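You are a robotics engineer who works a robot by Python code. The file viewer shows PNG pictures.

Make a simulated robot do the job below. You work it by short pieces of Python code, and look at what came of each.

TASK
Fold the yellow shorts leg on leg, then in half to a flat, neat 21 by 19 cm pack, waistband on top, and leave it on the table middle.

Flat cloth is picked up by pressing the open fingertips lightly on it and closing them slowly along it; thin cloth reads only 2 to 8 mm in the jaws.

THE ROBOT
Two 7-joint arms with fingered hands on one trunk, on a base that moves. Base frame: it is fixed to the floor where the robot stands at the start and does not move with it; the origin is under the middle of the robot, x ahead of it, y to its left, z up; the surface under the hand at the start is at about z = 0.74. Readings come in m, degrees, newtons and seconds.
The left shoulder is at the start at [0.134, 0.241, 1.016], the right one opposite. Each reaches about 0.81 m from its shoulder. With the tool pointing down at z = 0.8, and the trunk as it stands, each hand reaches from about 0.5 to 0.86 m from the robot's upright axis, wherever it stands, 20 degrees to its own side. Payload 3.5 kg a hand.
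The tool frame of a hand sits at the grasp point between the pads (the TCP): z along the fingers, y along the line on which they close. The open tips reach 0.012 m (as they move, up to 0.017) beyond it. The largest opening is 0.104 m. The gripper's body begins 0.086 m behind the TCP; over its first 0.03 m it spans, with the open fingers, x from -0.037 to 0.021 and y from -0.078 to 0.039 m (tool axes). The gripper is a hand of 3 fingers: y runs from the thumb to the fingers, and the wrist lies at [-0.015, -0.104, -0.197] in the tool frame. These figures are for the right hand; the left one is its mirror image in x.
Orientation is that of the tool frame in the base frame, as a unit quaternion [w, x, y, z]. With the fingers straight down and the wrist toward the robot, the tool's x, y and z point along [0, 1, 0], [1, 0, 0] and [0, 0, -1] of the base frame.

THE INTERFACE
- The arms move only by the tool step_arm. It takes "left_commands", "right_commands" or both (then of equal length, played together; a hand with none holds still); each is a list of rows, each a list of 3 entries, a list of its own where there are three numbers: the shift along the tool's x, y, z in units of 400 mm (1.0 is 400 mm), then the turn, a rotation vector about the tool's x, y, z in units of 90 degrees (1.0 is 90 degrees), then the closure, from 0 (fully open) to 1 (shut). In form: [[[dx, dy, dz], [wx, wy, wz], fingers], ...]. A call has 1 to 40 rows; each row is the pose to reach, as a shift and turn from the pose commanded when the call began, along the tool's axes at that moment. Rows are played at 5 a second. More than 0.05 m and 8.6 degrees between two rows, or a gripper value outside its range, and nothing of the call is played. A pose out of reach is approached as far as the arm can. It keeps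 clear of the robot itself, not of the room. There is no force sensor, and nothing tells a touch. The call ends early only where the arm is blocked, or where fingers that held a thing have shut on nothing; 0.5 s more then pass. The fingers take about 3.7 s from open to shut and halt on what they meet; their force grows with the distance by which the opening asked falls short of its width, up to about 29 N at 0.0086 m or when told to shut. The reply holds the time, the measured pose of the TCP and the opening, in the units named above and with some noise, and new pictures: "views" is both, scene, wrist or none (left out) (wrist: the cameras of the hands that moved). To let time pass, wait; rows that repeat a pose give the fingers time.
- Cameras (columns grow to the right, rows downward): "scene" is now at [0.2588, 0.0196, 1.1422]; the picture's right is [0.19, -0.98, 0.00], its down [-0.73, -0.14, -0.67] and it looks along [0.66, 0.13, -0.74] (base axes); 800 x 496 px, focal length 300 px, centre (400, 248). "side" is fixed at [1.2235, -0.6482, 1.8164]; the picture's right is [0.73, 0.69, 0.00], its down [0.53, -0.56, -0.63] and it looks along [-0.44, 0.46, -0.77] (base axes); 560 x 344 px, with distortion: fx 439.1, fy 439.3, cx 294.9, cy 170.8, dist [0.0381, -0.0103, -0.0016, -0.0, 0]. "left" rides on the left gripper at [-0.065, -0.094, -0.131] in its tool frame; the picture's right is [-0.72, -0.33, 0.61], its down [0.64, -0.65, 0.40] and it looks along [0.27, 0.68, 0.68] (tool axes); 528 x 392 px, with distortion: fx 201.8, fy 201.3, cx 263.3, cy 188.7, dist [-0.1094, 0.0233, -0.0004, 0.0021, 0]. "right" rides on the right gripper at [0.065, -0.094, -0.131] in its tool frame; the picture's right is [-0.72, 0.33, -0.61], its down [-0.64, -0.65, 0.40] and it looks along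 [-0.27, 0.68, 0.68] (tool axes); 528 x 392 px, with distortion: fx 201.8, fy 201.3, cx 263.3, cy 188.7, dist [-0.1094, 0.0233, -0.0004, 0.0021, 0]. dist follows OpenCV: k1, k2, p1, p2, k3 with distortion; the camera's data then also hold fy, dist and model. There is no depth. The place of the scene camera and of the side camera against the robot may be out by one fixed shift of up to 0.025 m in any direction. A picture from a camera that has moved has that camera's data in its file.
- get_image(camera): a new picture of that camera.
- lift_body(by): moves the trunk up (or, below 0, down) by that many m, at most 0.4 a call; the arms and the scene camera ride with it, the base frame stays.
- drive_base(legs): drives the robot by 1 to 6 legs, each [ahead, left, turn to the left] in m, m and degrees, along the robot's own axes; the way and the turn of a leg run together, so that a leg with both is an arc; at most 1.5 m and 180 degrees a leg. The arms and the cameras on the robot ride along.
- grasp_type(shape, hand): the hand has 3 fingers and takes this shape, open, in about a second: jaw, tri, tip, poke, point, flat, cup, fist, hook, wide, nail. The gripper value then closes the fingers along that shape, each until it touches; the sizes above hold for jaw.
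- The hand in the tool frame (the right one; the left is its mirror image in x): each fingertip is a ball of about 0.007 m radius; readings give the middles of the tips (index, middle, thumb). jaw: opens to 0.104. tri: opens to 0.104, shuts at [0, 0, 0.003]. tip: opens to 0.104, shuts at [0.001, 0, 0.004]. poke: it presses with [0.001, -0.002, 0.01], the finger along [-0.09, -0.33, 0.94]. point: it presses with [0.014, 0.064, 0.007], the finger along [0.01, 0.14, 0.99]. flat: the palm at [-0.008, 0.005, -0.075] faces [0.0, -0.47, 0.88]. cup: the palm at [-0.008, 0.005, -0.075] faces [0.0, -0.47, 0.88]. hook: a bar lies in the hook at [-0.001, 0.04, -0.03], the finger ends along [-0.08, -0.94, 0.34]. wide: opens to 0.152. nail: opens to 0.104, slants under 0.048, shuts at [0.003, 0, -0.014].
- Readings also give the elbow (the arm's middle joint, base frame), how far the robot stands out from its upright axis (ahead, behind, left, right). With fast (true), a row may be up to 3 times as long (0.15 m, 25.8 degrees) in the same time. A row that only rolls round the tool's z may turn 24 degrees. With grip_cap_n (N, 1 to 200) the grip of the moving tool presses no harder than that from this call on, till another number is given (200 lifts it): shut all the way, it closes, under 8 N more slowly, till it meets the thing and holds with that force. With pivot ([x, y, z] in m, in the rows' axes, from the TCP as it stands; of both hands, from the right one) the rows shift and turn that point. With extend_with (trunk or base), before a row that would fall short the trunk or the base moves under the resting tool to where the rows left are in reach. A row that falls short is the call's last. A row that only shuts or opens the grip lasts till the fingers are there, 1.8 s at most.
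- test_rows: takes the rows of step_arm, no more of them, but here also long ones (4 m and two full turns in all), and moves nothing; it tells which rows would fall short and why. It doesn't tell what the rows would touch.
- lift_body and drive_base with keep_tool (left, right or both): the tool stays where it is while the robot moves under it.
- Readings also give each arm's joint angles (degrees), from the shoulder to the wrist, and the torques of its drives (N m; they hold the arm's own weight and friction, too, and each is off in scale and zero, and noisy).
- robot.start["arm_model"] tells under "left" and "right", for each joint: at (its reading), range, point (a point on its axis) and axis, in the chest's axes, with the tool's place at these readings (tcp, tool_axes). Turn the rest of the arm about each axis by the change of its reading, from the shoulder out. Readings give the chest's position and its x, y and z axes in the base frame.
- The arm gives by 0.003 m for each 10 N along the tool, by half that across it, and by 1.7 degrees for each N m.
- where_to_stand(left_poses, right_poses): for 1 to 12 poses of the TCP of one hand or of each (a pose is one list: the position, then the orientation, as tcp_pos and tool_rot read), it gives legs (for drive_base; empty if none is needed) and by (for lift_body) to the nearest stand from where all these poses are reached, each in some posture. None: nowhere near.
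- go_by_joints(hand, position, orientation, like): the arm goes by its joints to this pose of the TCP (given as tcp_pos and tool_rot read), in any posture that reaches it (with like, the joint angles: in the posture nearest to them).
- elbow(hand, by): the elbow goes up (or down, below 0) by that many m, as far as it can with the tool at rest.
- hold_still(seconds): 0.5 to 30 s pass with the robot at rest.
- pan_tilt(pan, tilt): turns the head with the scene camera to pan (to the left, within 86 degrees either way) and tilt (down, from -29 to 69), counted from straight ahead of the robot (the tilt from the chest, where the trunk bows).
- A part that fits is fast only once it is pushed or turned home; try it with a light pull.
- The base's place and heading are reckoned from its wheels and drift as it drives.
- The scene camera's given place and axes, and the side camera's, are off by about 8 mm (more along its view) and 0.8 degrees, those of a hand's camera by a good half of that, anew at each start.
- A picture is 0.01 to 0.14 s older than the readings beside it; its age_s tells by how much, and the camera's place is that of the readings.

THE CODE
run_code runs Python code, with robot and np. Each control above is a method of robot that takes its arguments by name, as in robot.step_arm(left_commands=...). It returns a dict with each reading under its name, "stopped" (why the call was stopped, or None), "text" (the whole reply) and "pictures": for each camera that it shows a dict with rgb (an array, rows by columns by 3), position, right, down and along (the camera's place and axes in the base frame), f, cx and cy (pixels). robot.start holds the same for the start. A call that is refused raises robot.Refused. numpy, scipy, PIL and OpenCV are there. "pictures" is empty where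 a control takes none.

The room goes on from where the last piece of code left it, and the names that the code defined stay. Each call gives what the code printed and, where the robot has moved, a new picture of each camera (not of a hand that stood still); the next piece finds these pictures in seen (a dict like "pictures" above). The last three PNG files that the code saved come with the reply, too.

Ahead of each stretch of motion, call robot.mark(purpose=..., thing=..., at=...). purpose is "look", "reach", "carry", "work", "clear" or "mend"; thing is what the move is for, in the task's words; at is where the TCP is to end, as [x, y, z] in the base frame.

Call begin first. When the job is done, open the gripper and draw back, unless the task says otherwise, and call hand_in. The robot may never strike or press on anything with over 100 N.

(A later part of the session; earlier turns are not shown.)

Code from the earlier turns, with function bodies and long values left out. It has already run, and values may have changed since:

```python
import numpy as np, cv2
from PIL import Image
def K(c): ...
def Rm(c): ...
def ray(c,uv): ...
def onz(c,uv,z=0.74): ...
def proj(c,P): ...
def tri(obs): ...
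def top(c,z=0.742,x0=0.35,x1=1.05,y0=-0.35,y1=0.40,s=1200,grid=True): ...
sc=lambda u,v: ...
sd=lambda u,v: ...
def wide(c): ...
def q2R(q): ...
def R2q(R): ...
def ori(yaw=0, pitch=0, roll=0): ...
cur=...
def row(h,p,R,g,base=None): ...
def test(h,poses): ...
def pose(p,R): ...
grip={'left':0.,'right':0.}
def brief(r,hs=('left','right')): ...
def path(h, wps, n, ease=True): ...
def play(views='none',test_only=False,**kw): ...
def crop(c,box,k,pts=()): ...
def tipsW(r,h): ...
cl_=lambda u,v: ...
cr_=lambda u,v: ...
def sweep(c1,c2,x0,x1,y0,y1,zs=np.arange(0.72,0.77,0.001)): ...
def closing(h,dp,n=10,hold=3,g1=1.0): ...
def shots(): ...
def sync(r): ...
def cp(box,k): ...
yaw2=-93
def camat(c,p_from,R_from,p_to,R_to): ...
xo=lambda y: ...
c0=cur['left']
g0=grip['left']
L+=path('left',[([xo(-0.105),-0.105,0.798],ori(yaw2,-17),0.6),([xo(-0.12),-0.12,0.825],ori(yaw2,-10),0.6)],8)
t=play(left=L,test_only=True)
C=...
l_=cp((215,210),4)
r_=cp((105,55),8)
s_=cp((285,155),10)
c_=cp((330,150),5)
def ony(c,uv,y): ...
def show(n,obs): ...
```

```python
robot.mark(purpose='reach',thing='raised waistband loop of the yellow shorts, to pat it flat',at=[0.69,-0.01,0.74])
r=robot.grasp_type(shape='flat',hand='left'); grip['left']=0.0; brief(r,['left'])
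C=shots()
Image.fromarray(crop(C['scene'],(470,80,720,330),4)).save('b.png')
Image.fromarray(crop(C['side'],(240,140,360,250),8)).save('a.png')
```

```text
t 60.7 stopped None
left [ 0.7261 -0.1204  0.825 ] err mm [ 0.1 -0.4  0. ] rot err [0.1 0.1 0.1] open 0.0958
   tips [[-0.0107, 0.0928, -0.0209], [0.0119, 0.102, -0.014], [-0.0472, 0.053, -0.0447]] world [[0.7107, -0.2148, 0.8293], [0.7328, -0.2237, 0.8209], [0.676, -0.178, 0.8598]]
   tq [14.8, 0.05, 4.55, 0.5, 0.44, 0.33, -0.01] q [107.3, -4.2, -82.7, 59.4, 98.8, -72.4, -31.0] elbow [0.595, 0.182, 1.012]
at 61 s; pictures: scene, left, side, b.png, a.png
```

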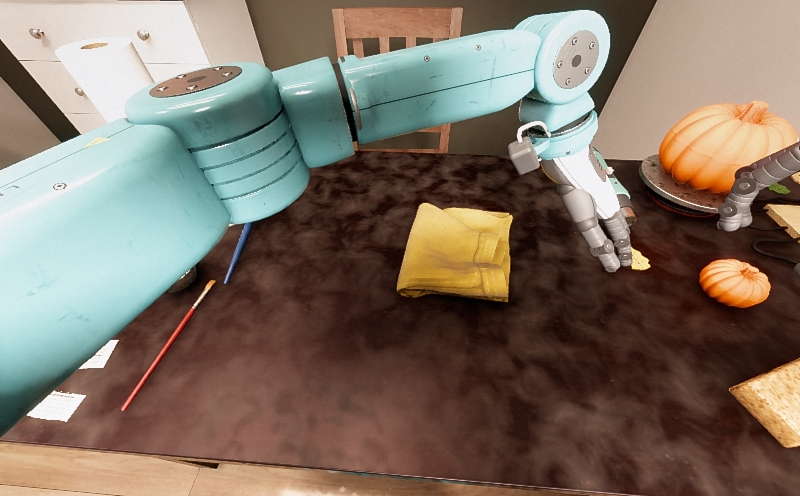

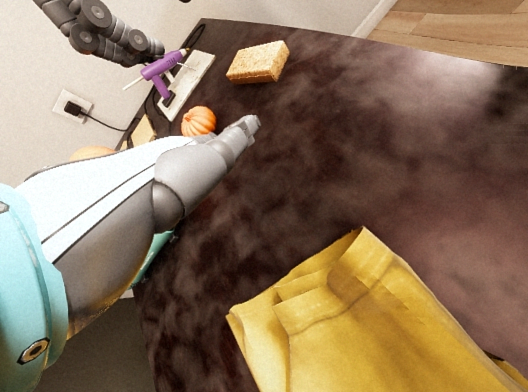

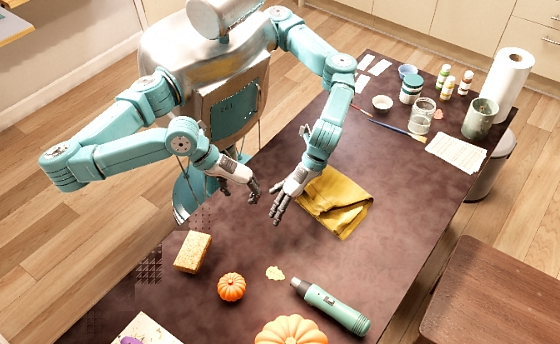

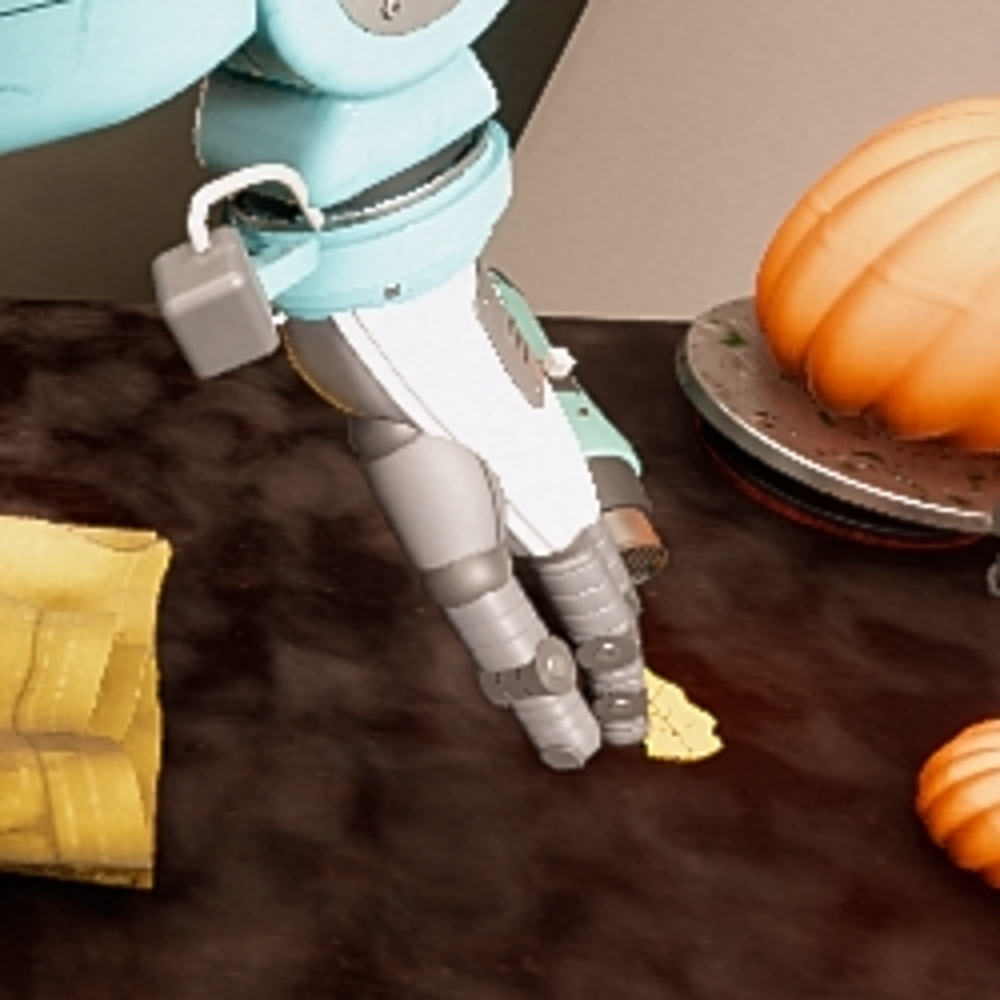

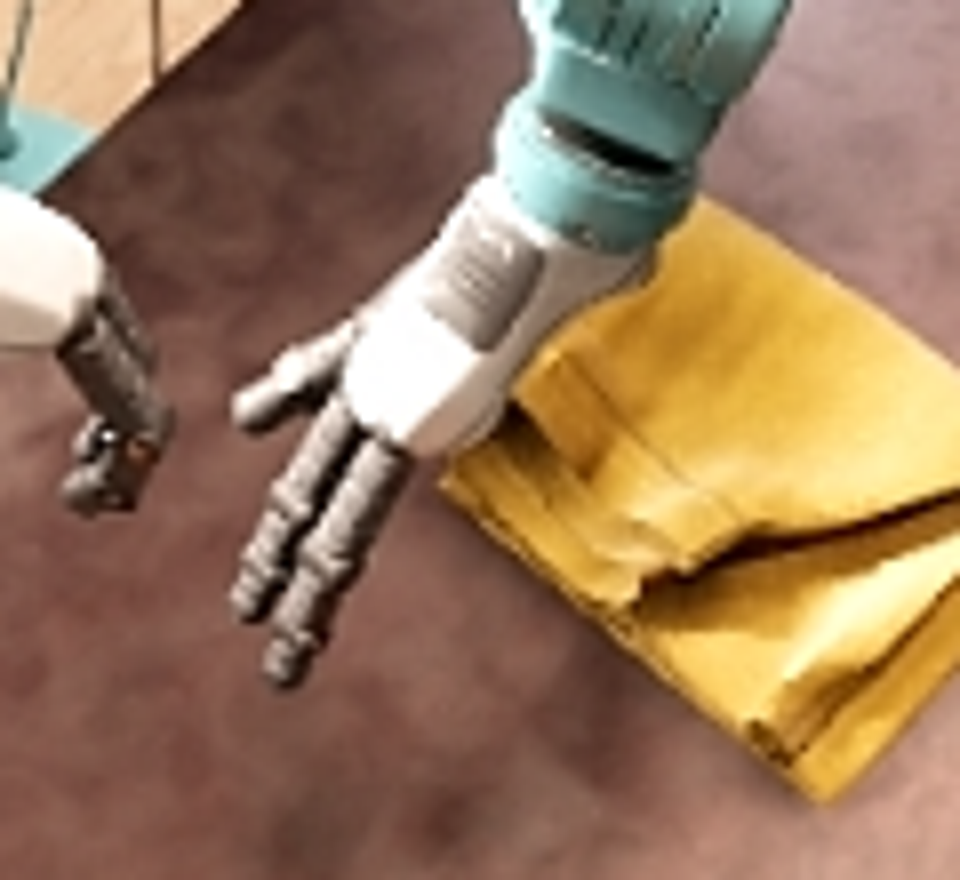

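```python
L=path('left',[([0.708,-0.055,0.812],ori(yaw2,7),0),([0.69,0.010,0.772],ori(yaw2,22),0)],9)
c0=cur['left']; cur['left']=(L[-1][0],L[-1][1])
L+=path('left',[([0.694,0.011,0.711],ori(yaw2,22),0)],8); cur['left']=c0
t=play(left=L,test_only=True)
if 'every row is in reach' in t:
    robot.mark(purpose='work',thing='pat the waistband of the yellow shorts flat',at=[0.694,0.011,0.711])
    r=play(left=L); brief(r,['left'])
    C=shots()
    Image.fromarray(crop(C['scene'],(300,150,570,340),4)).save('b.png')
    Image.fromarray(crop(C['right'],(80,20,260,180),6)).save('c.png')
```

```text
every row is in reach
left fingertips at the last pose, as now bent (base frame): [[0.679, -0.067, 0.765], [0.7, -0.079, 0.762], [0.645, -0.019, 0.773]]
t 64.4 stopped None
left [0.6936 0.0104 0.7108] err mm [-0.4 -0.6 -0.2] rot err [-0.1  0.2  0. ] open 0.0958
   tips [[-0.0115, 0.0958, -0.0256], [0.0106, 0.1054, -0.0185], [-0.0404, 0.0566, -0.0471]] world [[0.6783, -0.068, 0.7707], [0.6997, -0.0807, 0.7676], [0.6517, -0.0221, 0.7759]]
   tq [12.62, 0.99, 4.76, 2.63, 0.65, 0.36, 0.05] q [73.6, 33.7, -69.0, 89.0, 110.6, -50.6, -61.5] elbow [0.52, 0.378, 0.871]
at 65 s; pictures: scene, left, side, b.png, c.png
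```

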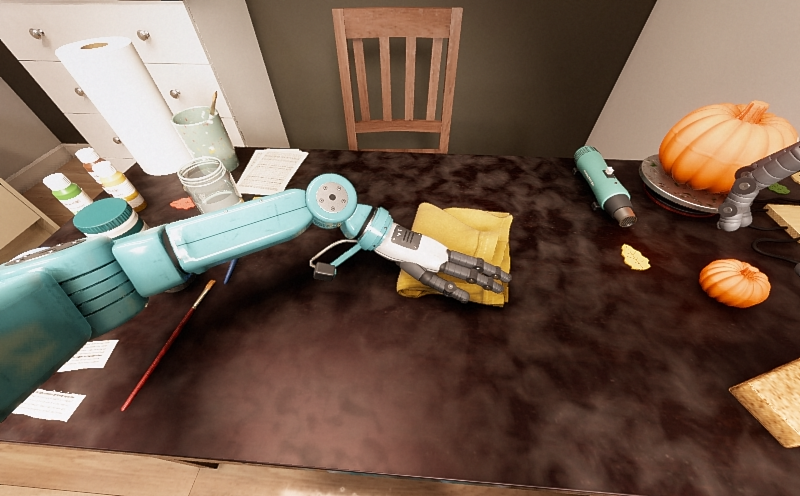

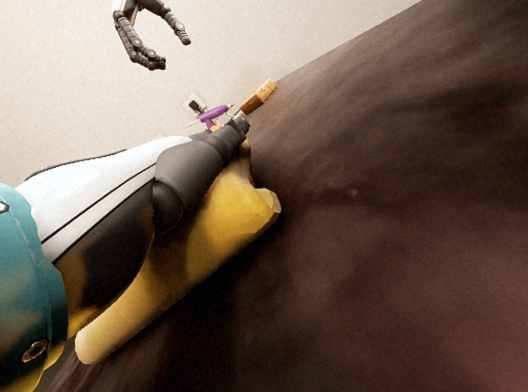

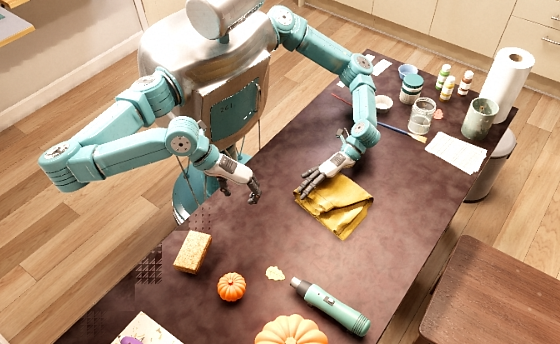

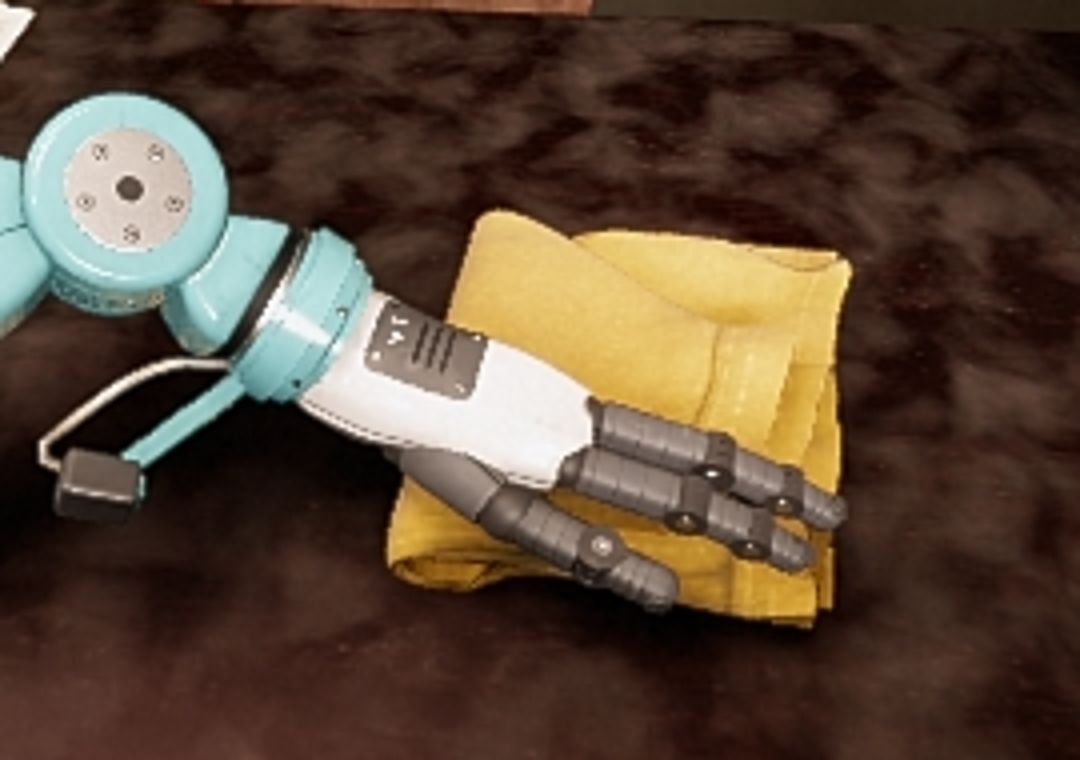

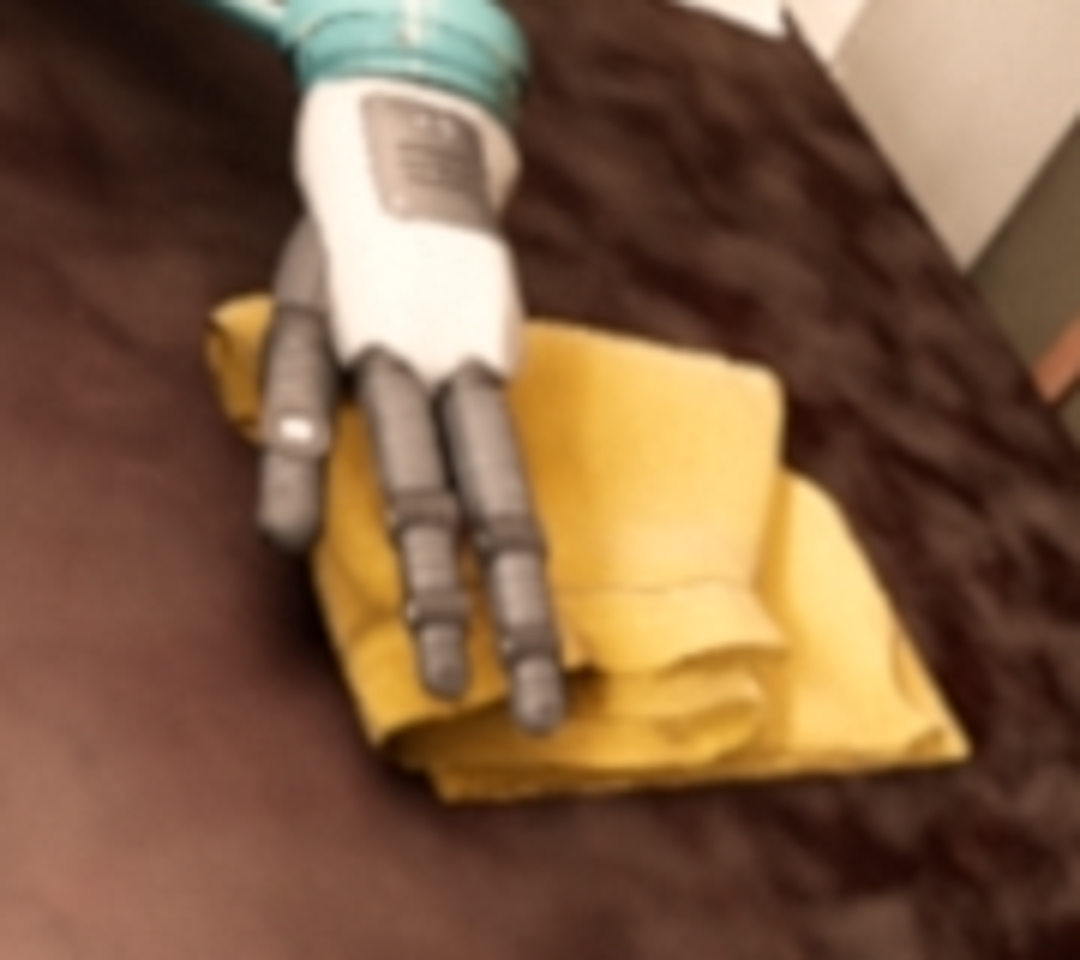

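```python
L=path('left',[([0.697,0.011,0.703],ori(yaw2,22),0)],3); L+=[L[-1]]*2
robot.mark(purpose='work',thing='pat the waistband of the yellow shorts flat',at=[0.697,0.011,0.703])
r=play(left=L); brief(r,['left'])
L=path('left',[([0.698,0.012,0.765],ori(yaw2+3,21),0),([0.73,0.035,0.785],ori(-48,18),0),([0.757,0.046,0.772],ori(-4,20),0)],17)
t=play(left=L,test_only=True)
print(test('left',[(q[0],q[1]) for q in L[3::3]]+[([0.757,0.046,0.772],ori(-4,20)),([0.757,0.046,0.708],ori(-4,22))]))
if 'every row is in reach' in t:
    robot.mark(purpose='reach',thing='fold of the yellow shorts, to pat it flat',at=[0.757,0.046,0.772])
    r=play(left=L); brief(r,['left'])
    C=shots()
    Image.fromarray(crop(C['scene'],(300,150,570,340),4)).save('b.png')
    Image.fromarray(crop(C['right'],(80,20,260,180),6)).save('c.png')
```

```text
t 65.8 stopped None
left [0.6971 0.0105 0.7032] err mm [ 0.1 -0.5  0.2] rot err [-0.1  0.2  0. ] open 0.0958
   tips [[-0.0115, 0.0958, -0.0256], [0.0106, 0.1054, -0.0185], [-0.0404, 0.0566, -0.0471]] world [[0.6818, -0.0679, 0.7631], [0.7032, -0.0806, 0.76], [0.6552, -0.022, 0.7683]]
   tq [12.14, 1.82, 4.49, 3.3, 0.61, 0.32, 0.08] q [73.0, 32.9, -68.8, 87.2, 110.8, -50.9, -63.1] elbow [0.52, 0.374, 0.868]
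every row is in reach
left fingertips at the last pose, as now bent (base frame): [[0.838, 0.028, 0.828], [0.851, 0.05, 0.826], [0.792, 0.003, 0.836]]
every row is in reach
left fingertips at the last pose, as now bent (base frame): [[0.836, 0.028, 0.767], [0.849, 0.05, 0.765], [0.789, 0.003, 0.773]]
t 69.7 stopped None
left [0.757  0.0453 0.7724] err mm [ 0.  -0.7  0.4] rot err [-0.3 -0.   0.1] open 0.0958
   tips [[-0.0115, 0.0958, -0.0256], [0.0106, 0.1054, -0.0185], [-0.0404, 0.0566, -0.0471]] world [[0.8372, 0.0286, 0.8294], [0.8502, 0.0498, 0.8259], [0.7912, 0.0028, 0.8363]]
   tq [11.82, -0.04, 4.15, 2.71, -0.72, 0.21, 0.01] q [72.9, 25.6, -70.5, 117.8, 6.6, -89.4, 70.8] elbow [0.533, 0.338, 0.858]
at 70 s; pictures: scene, left, side, b.png, c.png
```

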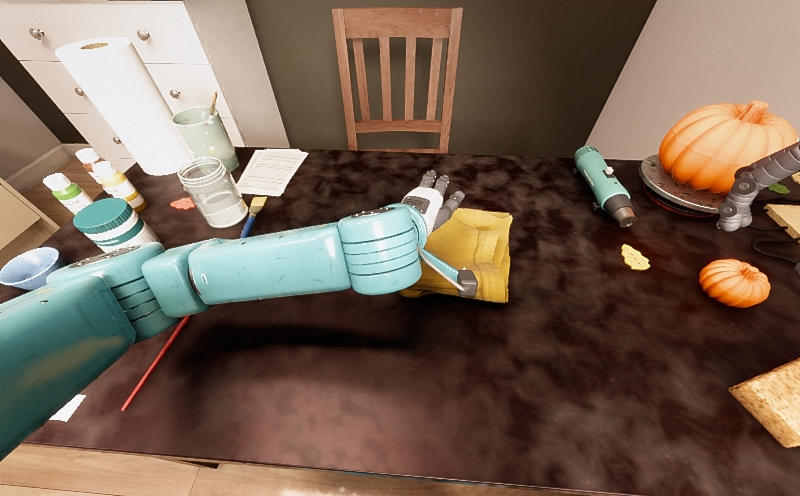

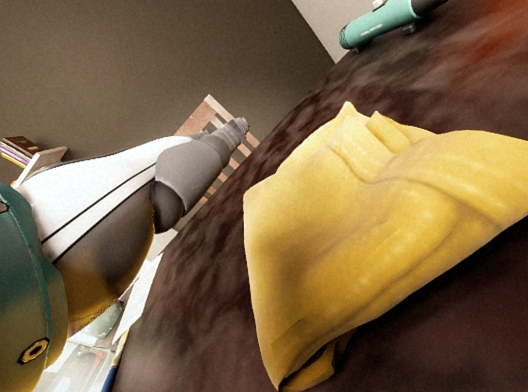

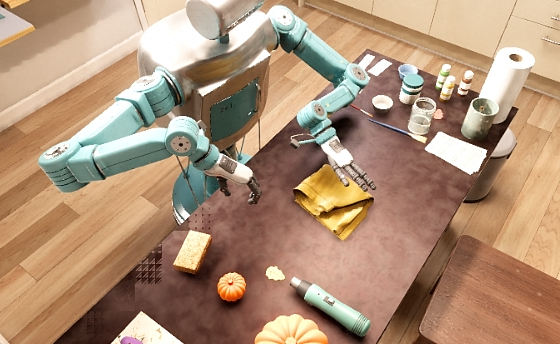

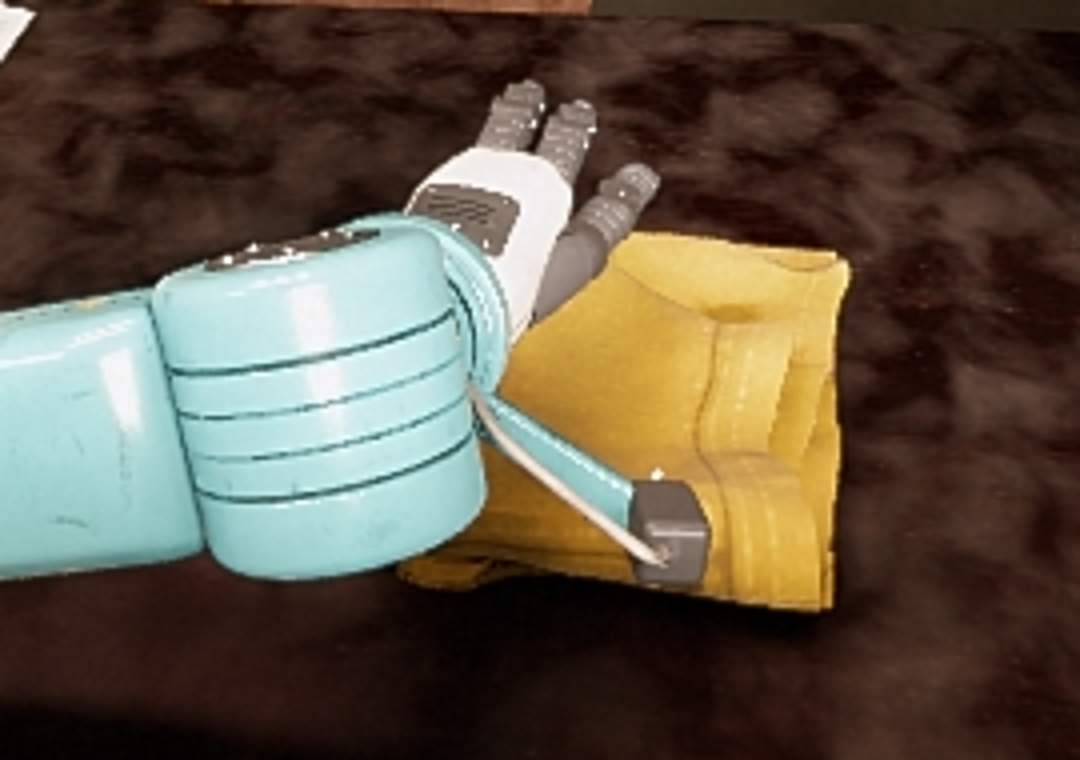

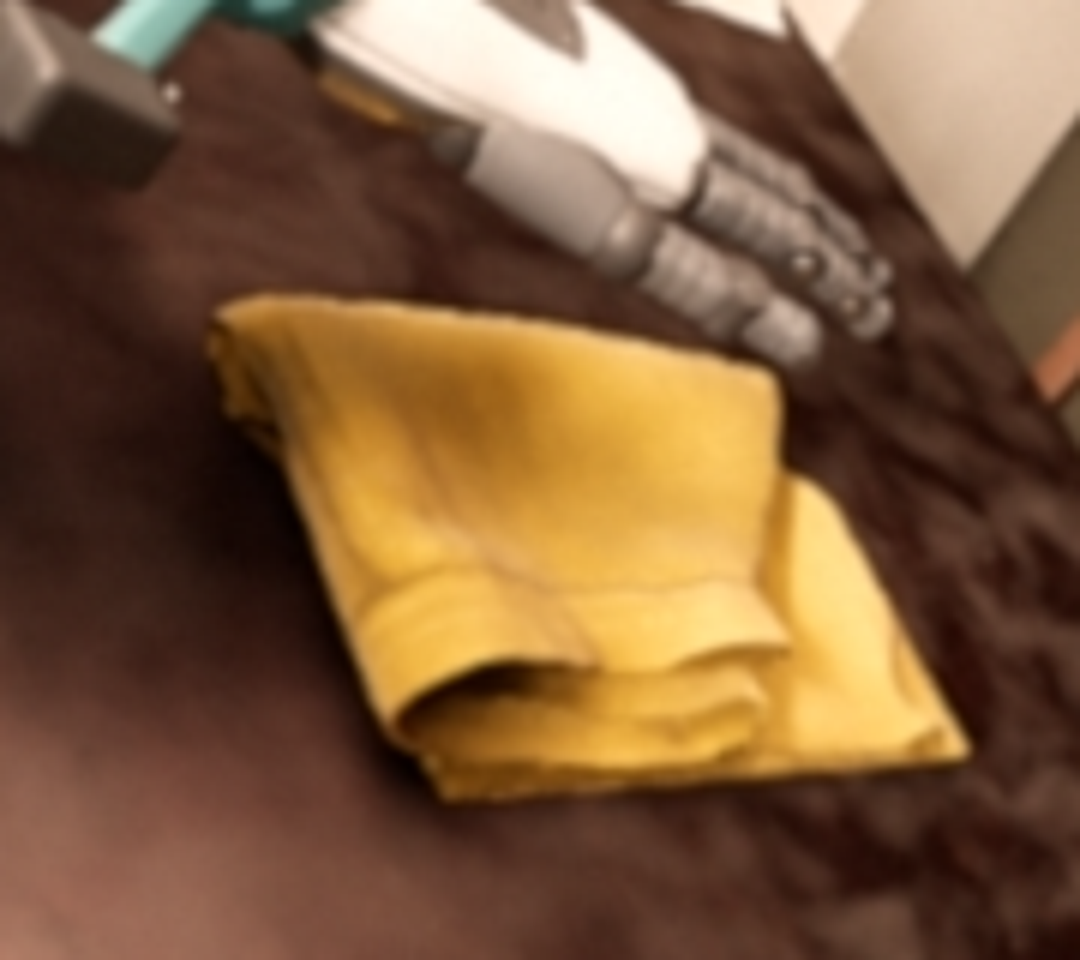

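```python
robot.mark(purpose='work',thing='pat the fold of the yellow shorts flat',at=[0.759,0.053,0.704])
r=robot.elbow(hand='left',by=0.07); brief(r,['left'])
L=path('left',[([0.759,0.053,0.745],ori(-4,22),0),([0.759,0.053,0.704],ori(-4,23),0)],8); L+=[L[-1]]*2
t=play(left=L,test_only=True)
if 'every row is in reach' in t and r['left_elbow'][2]>0.9:
    r=play(left=L); brief(r,['left'])
    C=shots()
    Image.fromarray(crop(C['side'],(280,140,390,250),8)).save('b.png')
    Image.fromarray(crop(C['right'],(80,20,260,180),6)).save('c.png')
```

```text
t 70.6 stopped None
left [0.7571 0.0455 0.7724] err mm [ 0.1 -0.5  0.4] rot err [-0.2 -0.3  0.1] open 0.0958
   tips [[-0.0115, 0.0958, -0.0256], [0.0106, 0.1054, -0.0185], [-0.0404, 0.0566, -0.0471]] world [[0.8371, 0.0287, 0.8297], [0.8501, 0.05, 0.8263], [0.791, 0.0029, 0.8364]]
   tq [12.53, 0.36, 4.76, 1.94, -0.64, 0.12, 0.06] q [90.5, 28.4, -89.3, 118.0, 15.0, -86.4, 87.3] elbow [0.562, 0.351, 0.928]
every row is in reach
left fingertips at the last pose, as now bent (base frame): [[0.837, 0.035, 0.765], [0.85, 0.057, 0.763], [0.79, 0.01, 0.77]]
t 72.7 stopped None
left [0.7591 0.0528 0.7042] err mm [ 0.1 -0.2  0.2] rot err [ 0.1  0.4 -0.1] open 0.0958
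   tips [[-0.0115, 0.0958, -0.0256], [0.0115, 0.1055, -0.0206], [-0.0404, 0.0566, -0.0471]] world [[0.8367, 0.0356, 0.7646], [0.8492, 0.0578, 0.7638], [0.7903, 0.01, 0.7694]]
   tq [11.33, 0.25, 4.63, 2.32, -0.76, 0.03, 0.08] q [82.8, 28.8, -94.7, 112.7, 2.0, -80.2, 91.9] elbow [0.546, 0.353, 0.891]
at 73 s; pictures: scene, left, side, b.png, c.png
```

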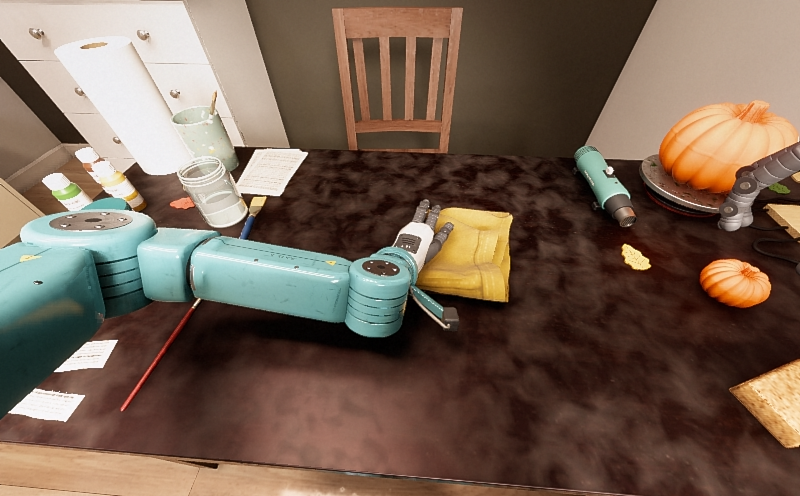

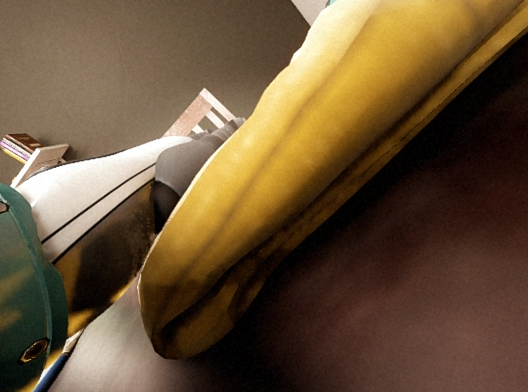

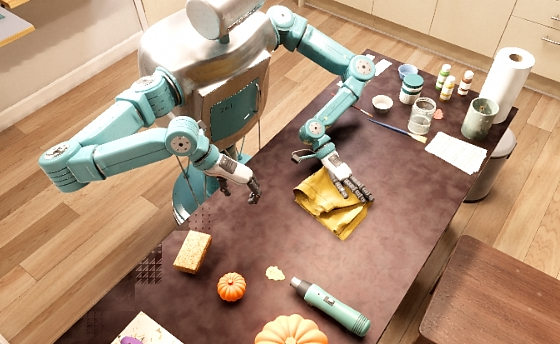

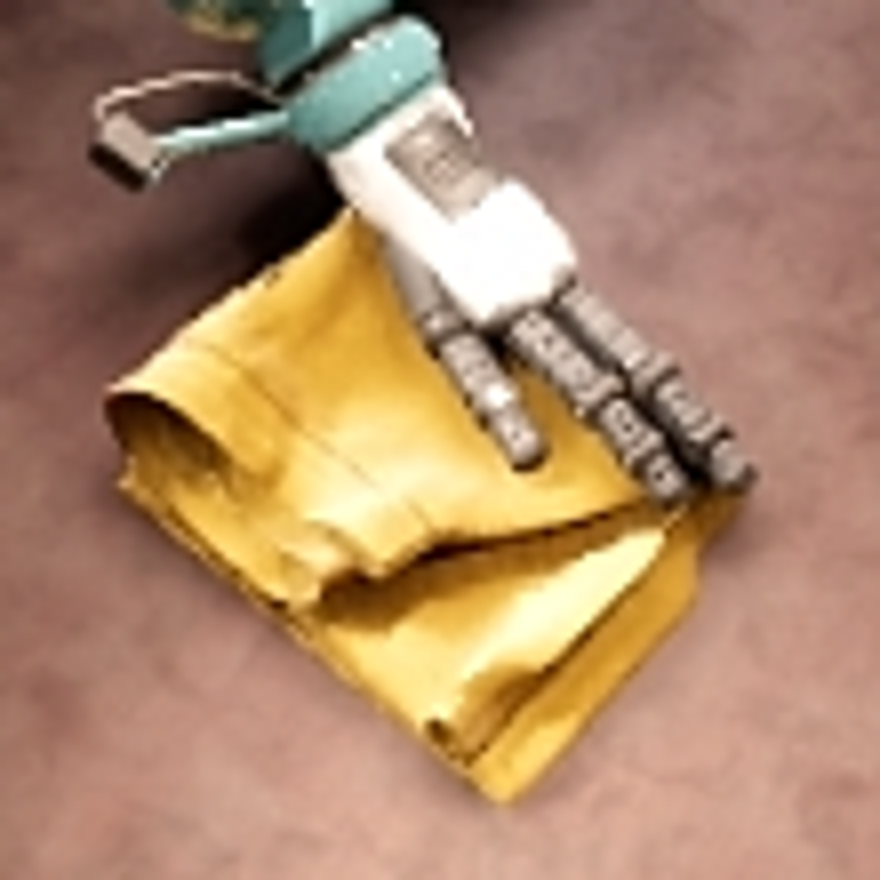

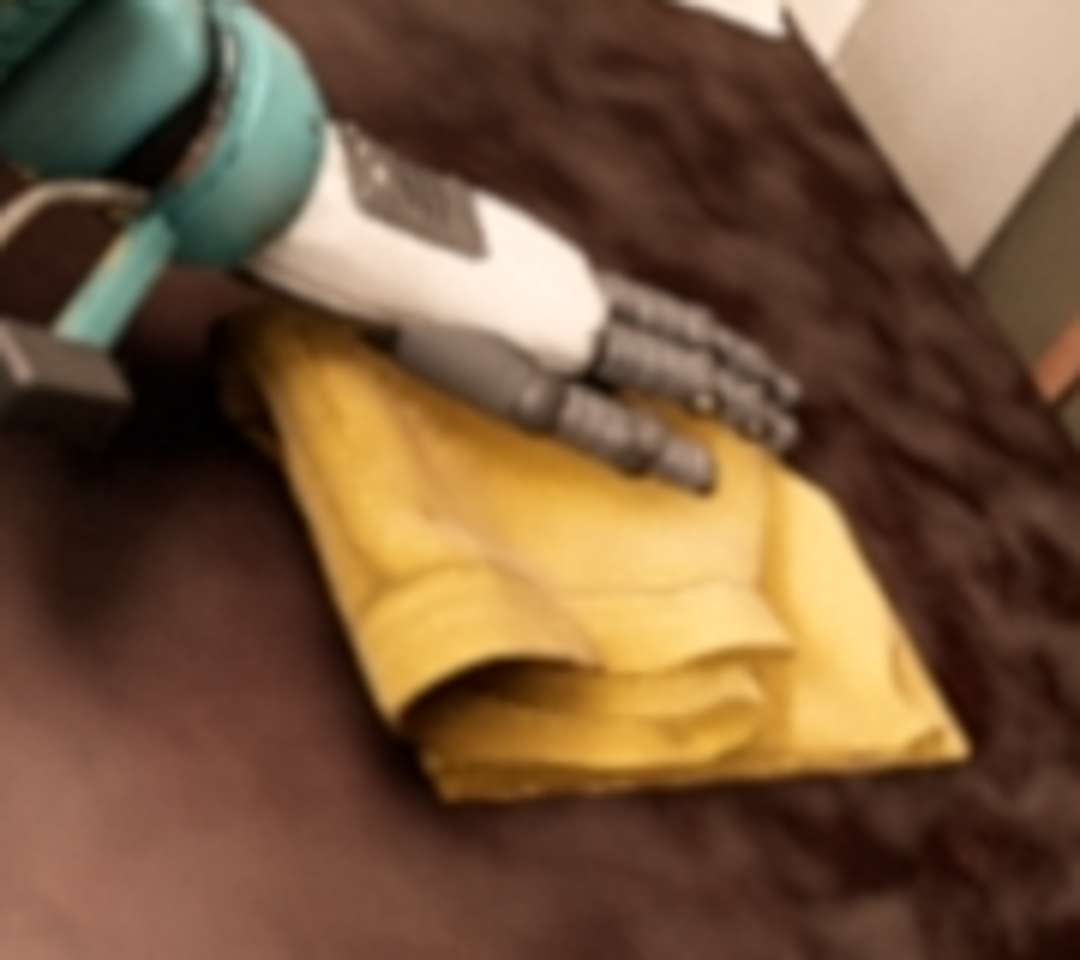

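```python
L=path('left',[([0.759,0.053,0.6995],ori(-4,23),0)],2); L+=[L[-1]]*2
r=play(left=L); brief(r,['left'])
L=path('left',[([0.757,0.056,0.765],ori(-4,22),0),([0.735,0.10,0.825],ori(-25,14),0),([0.70,0.17,0.85],ori(-50,5),0)],14)
t=play(left=L,test_only=True)
if 'every row is in reach' in t:
    robot.mark(purpose='clear',thing='folded yellow shorts',at=[0.70,0.17,0.85])
    r=play(left=L); brief(r,['left'])
    C=shots()
    Image.fromarray(crop(C['scene'],(370,180,540,320),7)).save('a.png')
    Image.fromarray(crop(C['side'],(285,155,385,250),10)).save('b.png')
    Image.fromarray(crop(C['right'],(105,55,245,165),8)).save('c.png')
```

```text
t 73.6 stopped None
left [0.7593 0.053  0.6997] err mm [0.3 0.  0.2] rot err [ 0.2 -0.1 -0. ] open 0.0958
   tips [[-0.0115, 0.0958, -0.0256], [0.0115, 0.1055, -0.0206], [-0.0404, 0.0566, -0.0471]] world [[0.8364, 0.0358, 0.7608], [0.8488, 0.058, 0.7601], [0.79, 0.0101, 0.7651]]
   tq [11.81, -0.19, 4.52, 2.34, -0.65, 0.0, 0.06] q [82.1, 28.7, -95.1, 112.1, 0.7, -80.0, 92.3] elbow [0.545, 0.352, 0.888]
every row is in reach
left fingertips at the last pose, as now bent (base frame): [[0.751, 0.09, 0.883], [0.775, 0.097, 0.879], [0.703, 0.104, 0.902]]
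t 76.8 stopped None
left [0.7    0.1699 0.8507] err mm [ 0.  -0.1  0.7] rot err [-0.   0.1  0.2] open 0.0958
   tips [[-0.0115, 0.0958, -0.0256], [0.0115, 0.1055, -0.0206], [-0.0404, 0.0566, -0.0471]] world [[0.7514, 0.0913, 0.8845], [0.7755, 0.0984, 0.8803], [0.7029, 0.1039, 0.9026]]
   tq [11.03, -0.47, 5.4, -0.28, 0.17, 0.56, 0.01] q [109.3, 63.4, -86.0, 120.2, 86.5, -52.1, 9.1] elbow [0.458, 0.49, 1.019]
at 77 s; pictures: scene, left, side, a.png, b.png, c.png
```

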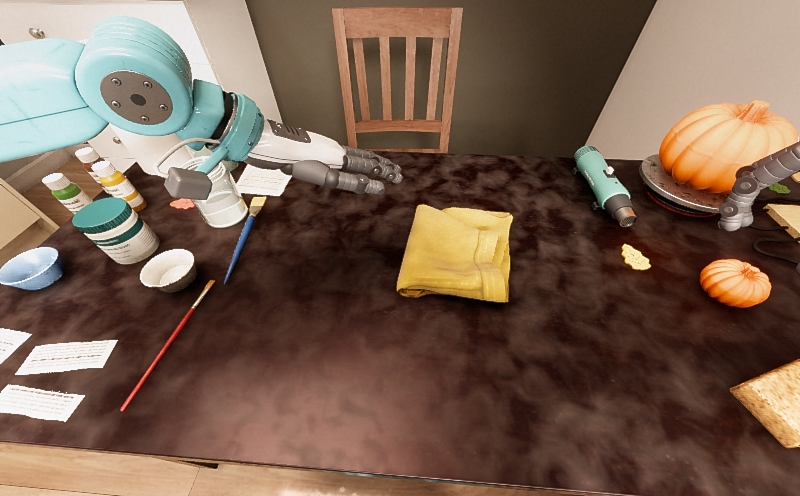

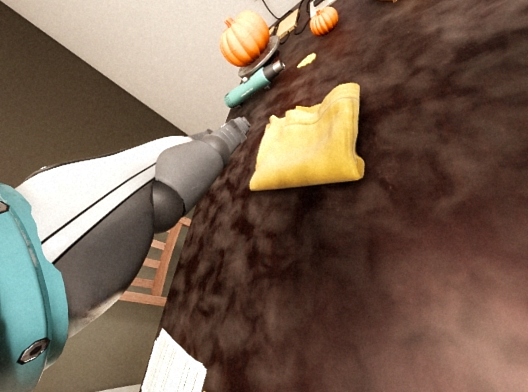

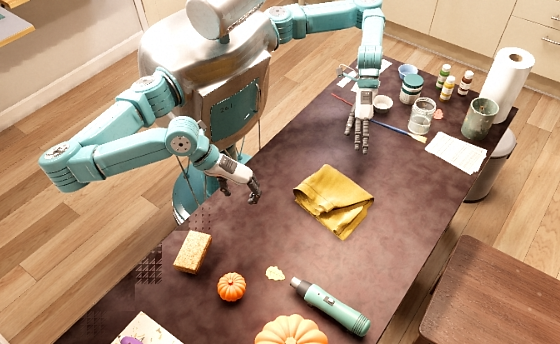

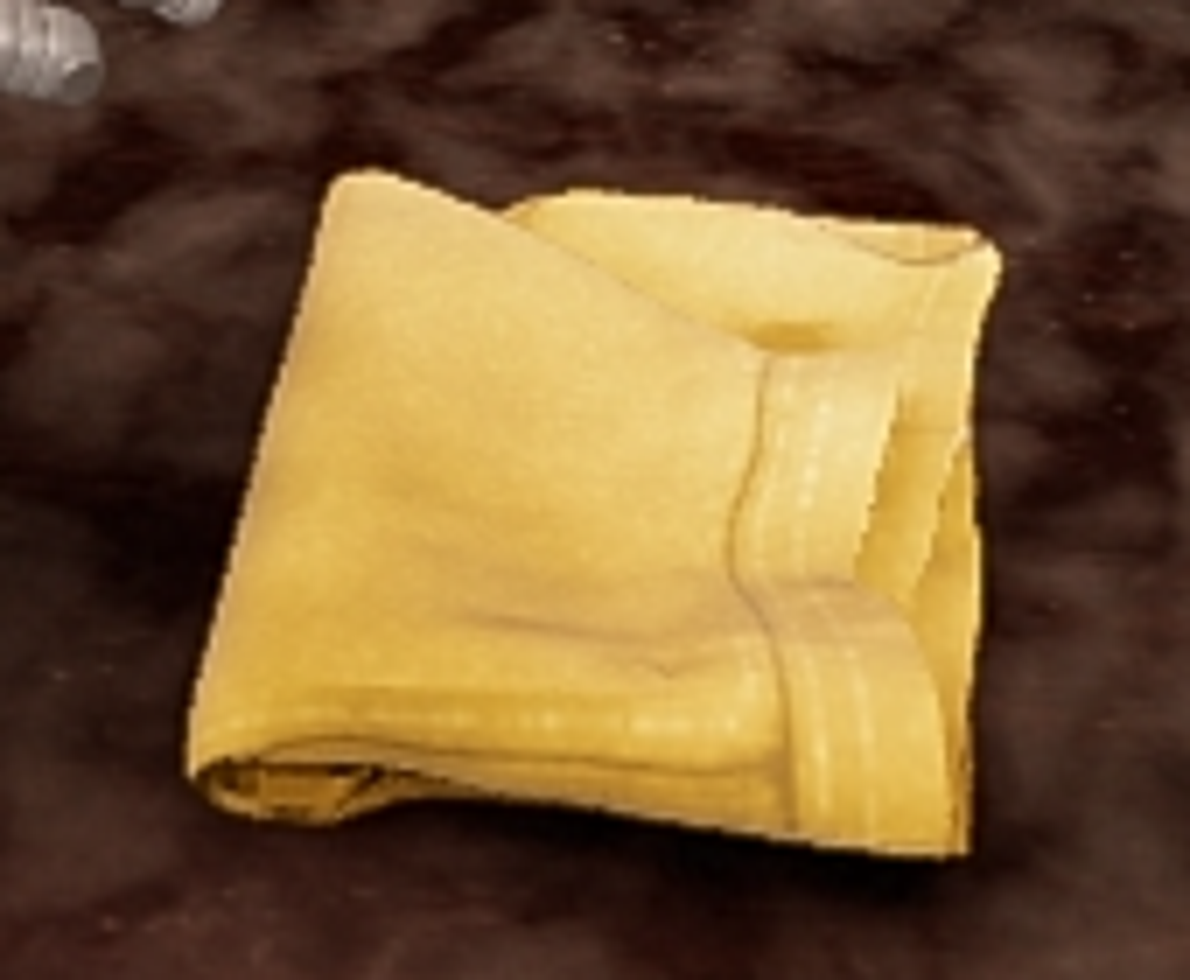

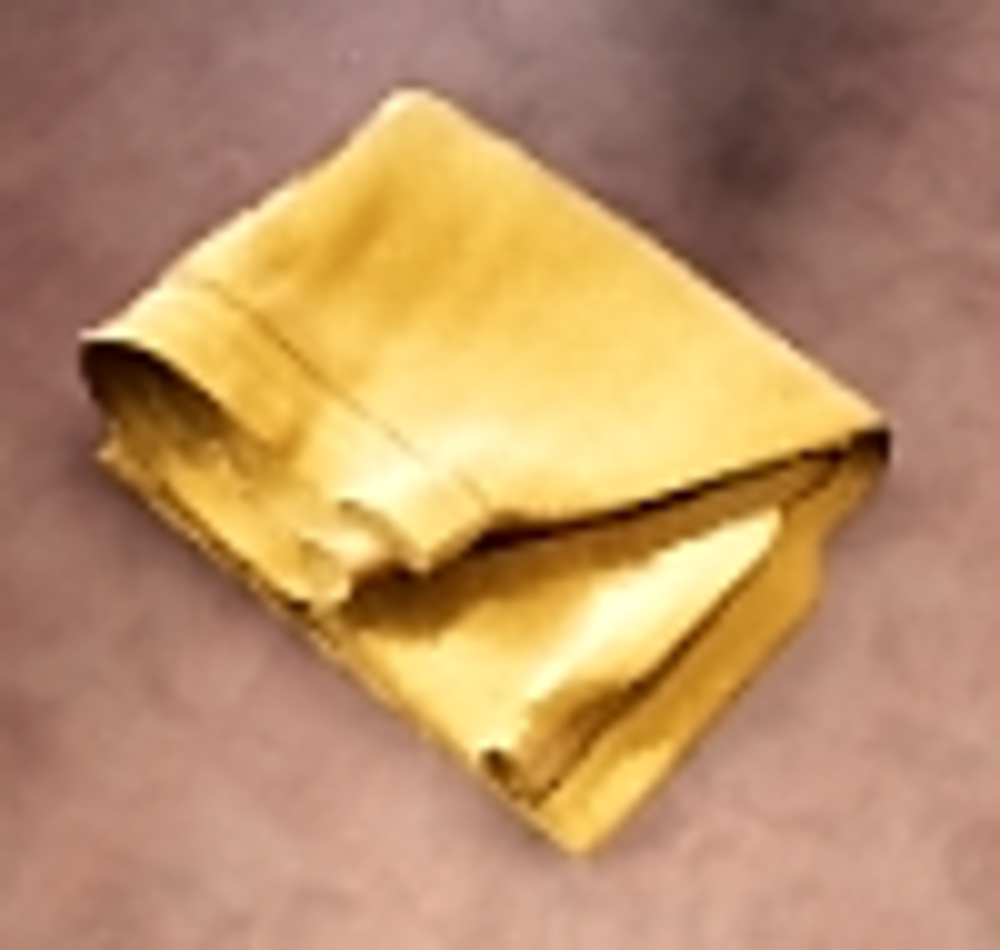

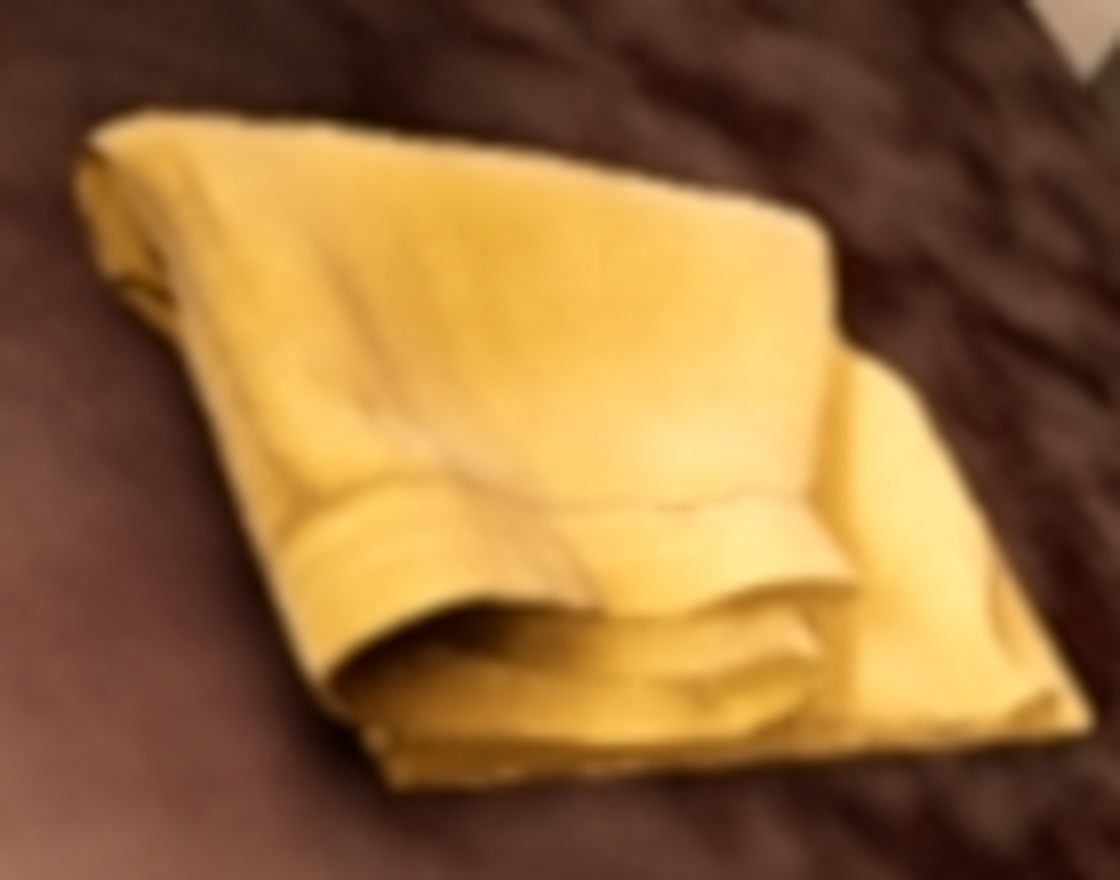

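```python
def mask(c,box):
    hsv=cv2.cvtColor(np.ascontiguousarray(c['rgb']),cv2.COLOR_RGB2HSV)
    m=((hsv[...,0]>=14)&(hsv[...,0]<=35)&(hsv[...,1]>50)&(hsv[...,2]>95)).astype(np.uint8)
    mm=np.zeros_like(m); x0,y0,x1,y1=box; mm[y0:y1,x0:x1]=m[y0:y1,x0:x1]
    cs,_=cv2.findContours(mm,cv2.RETR_EXTERNAL,cv2.CHAIN_APPROX_NONE); cc=max(cs,key=cv2.contourArea)
    out=np.zeros_like(m); cv2.drawContours(out,[cc],-1,1,-1); return out,cc[:,0].astype(float)
boxes=dict(scene=(385,195,525,310),side=(288,158,380,245),right=(108,60,246,160),left=(247,78,372,198))
for k,b in boxes.items():
    m,cc=mask(C[k],b)
    for z in (0.755,0.765):
        Pn=np.array([onz(C[k],u,z)[:2] for u in cc]); rect=cv2.minAreaRect((Pn*1000).astype(np.float32))
        print(k,z,np.round(rect[0]),np.round(rect[1]),round(rect[2],1))
Image.fromarray(crop(C['left'],(240,70,380,200),8)).save('a.png')
Image.fromarray(np.hstack([top(C['side'],0.76,0.6,0.95,-0.15,0.15,2000),top(C['scene'],0.772,0.6,0.95,-0.15,0.15,2000)])).save('b.png')
r_=cp((105,55),8); s_=cp((285,155),10); c_=cp((370,180),7)
show('hem near',[(C['right'],r_(396,788)),(C['side'],s_(100,456))])
show('hem far',[(C['right'],r_(1092,730)),(C['side'],s_(582,856))])
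show('band far corner',[(C['right'],r_(858,585)),(C['side'],s_(423,570))])
show('loop top',[(C['right'],r_(470,600)),(C['side'],s_(160,355))])
show('loop near',[(C['right'],r_(325,690)),(C['side'],s_(82,360))])
```

```text
scene 0.755 [784. -24.] [188. 229.] 89.5
scene 0.765 [775. -23.] [183. 223.] 89.5
side 0.755 [784. -15.] [183. 229.] 87.9
side 0.765 [788. -21.] [181. 227.] 87.9
right 0.755 [767.  -0.] [216. 205.] 0.8
right 0.765 [760.  -9.] [209. 198.] 0.8
left 0.755 [767. -28.] [218. 209.] 1.3
left 0.765 [759. -17.] [208. 199.] 1.3
hem near [ 0.688 -0.08   0.727] [[0.6, 2.3], [0.8, -1.1]]
hem far [ 0.887 -0.095  0.739] [[0.2, 1.1], [0.6, -0.8]]
band far corner [ 0.802 -0.064  0.768] [[0.7, 3.1], [1.2, -1.9]]
loop top [ 0.698 -0.065  0.775] [[0.8, 2.8], [0.8, -1.4]]
loop near [ 0.671 -0.07   0.752] [[0.9, 3.1], [0.9, -1.4]]
at 77 s; pictures: a.png, b.png
```

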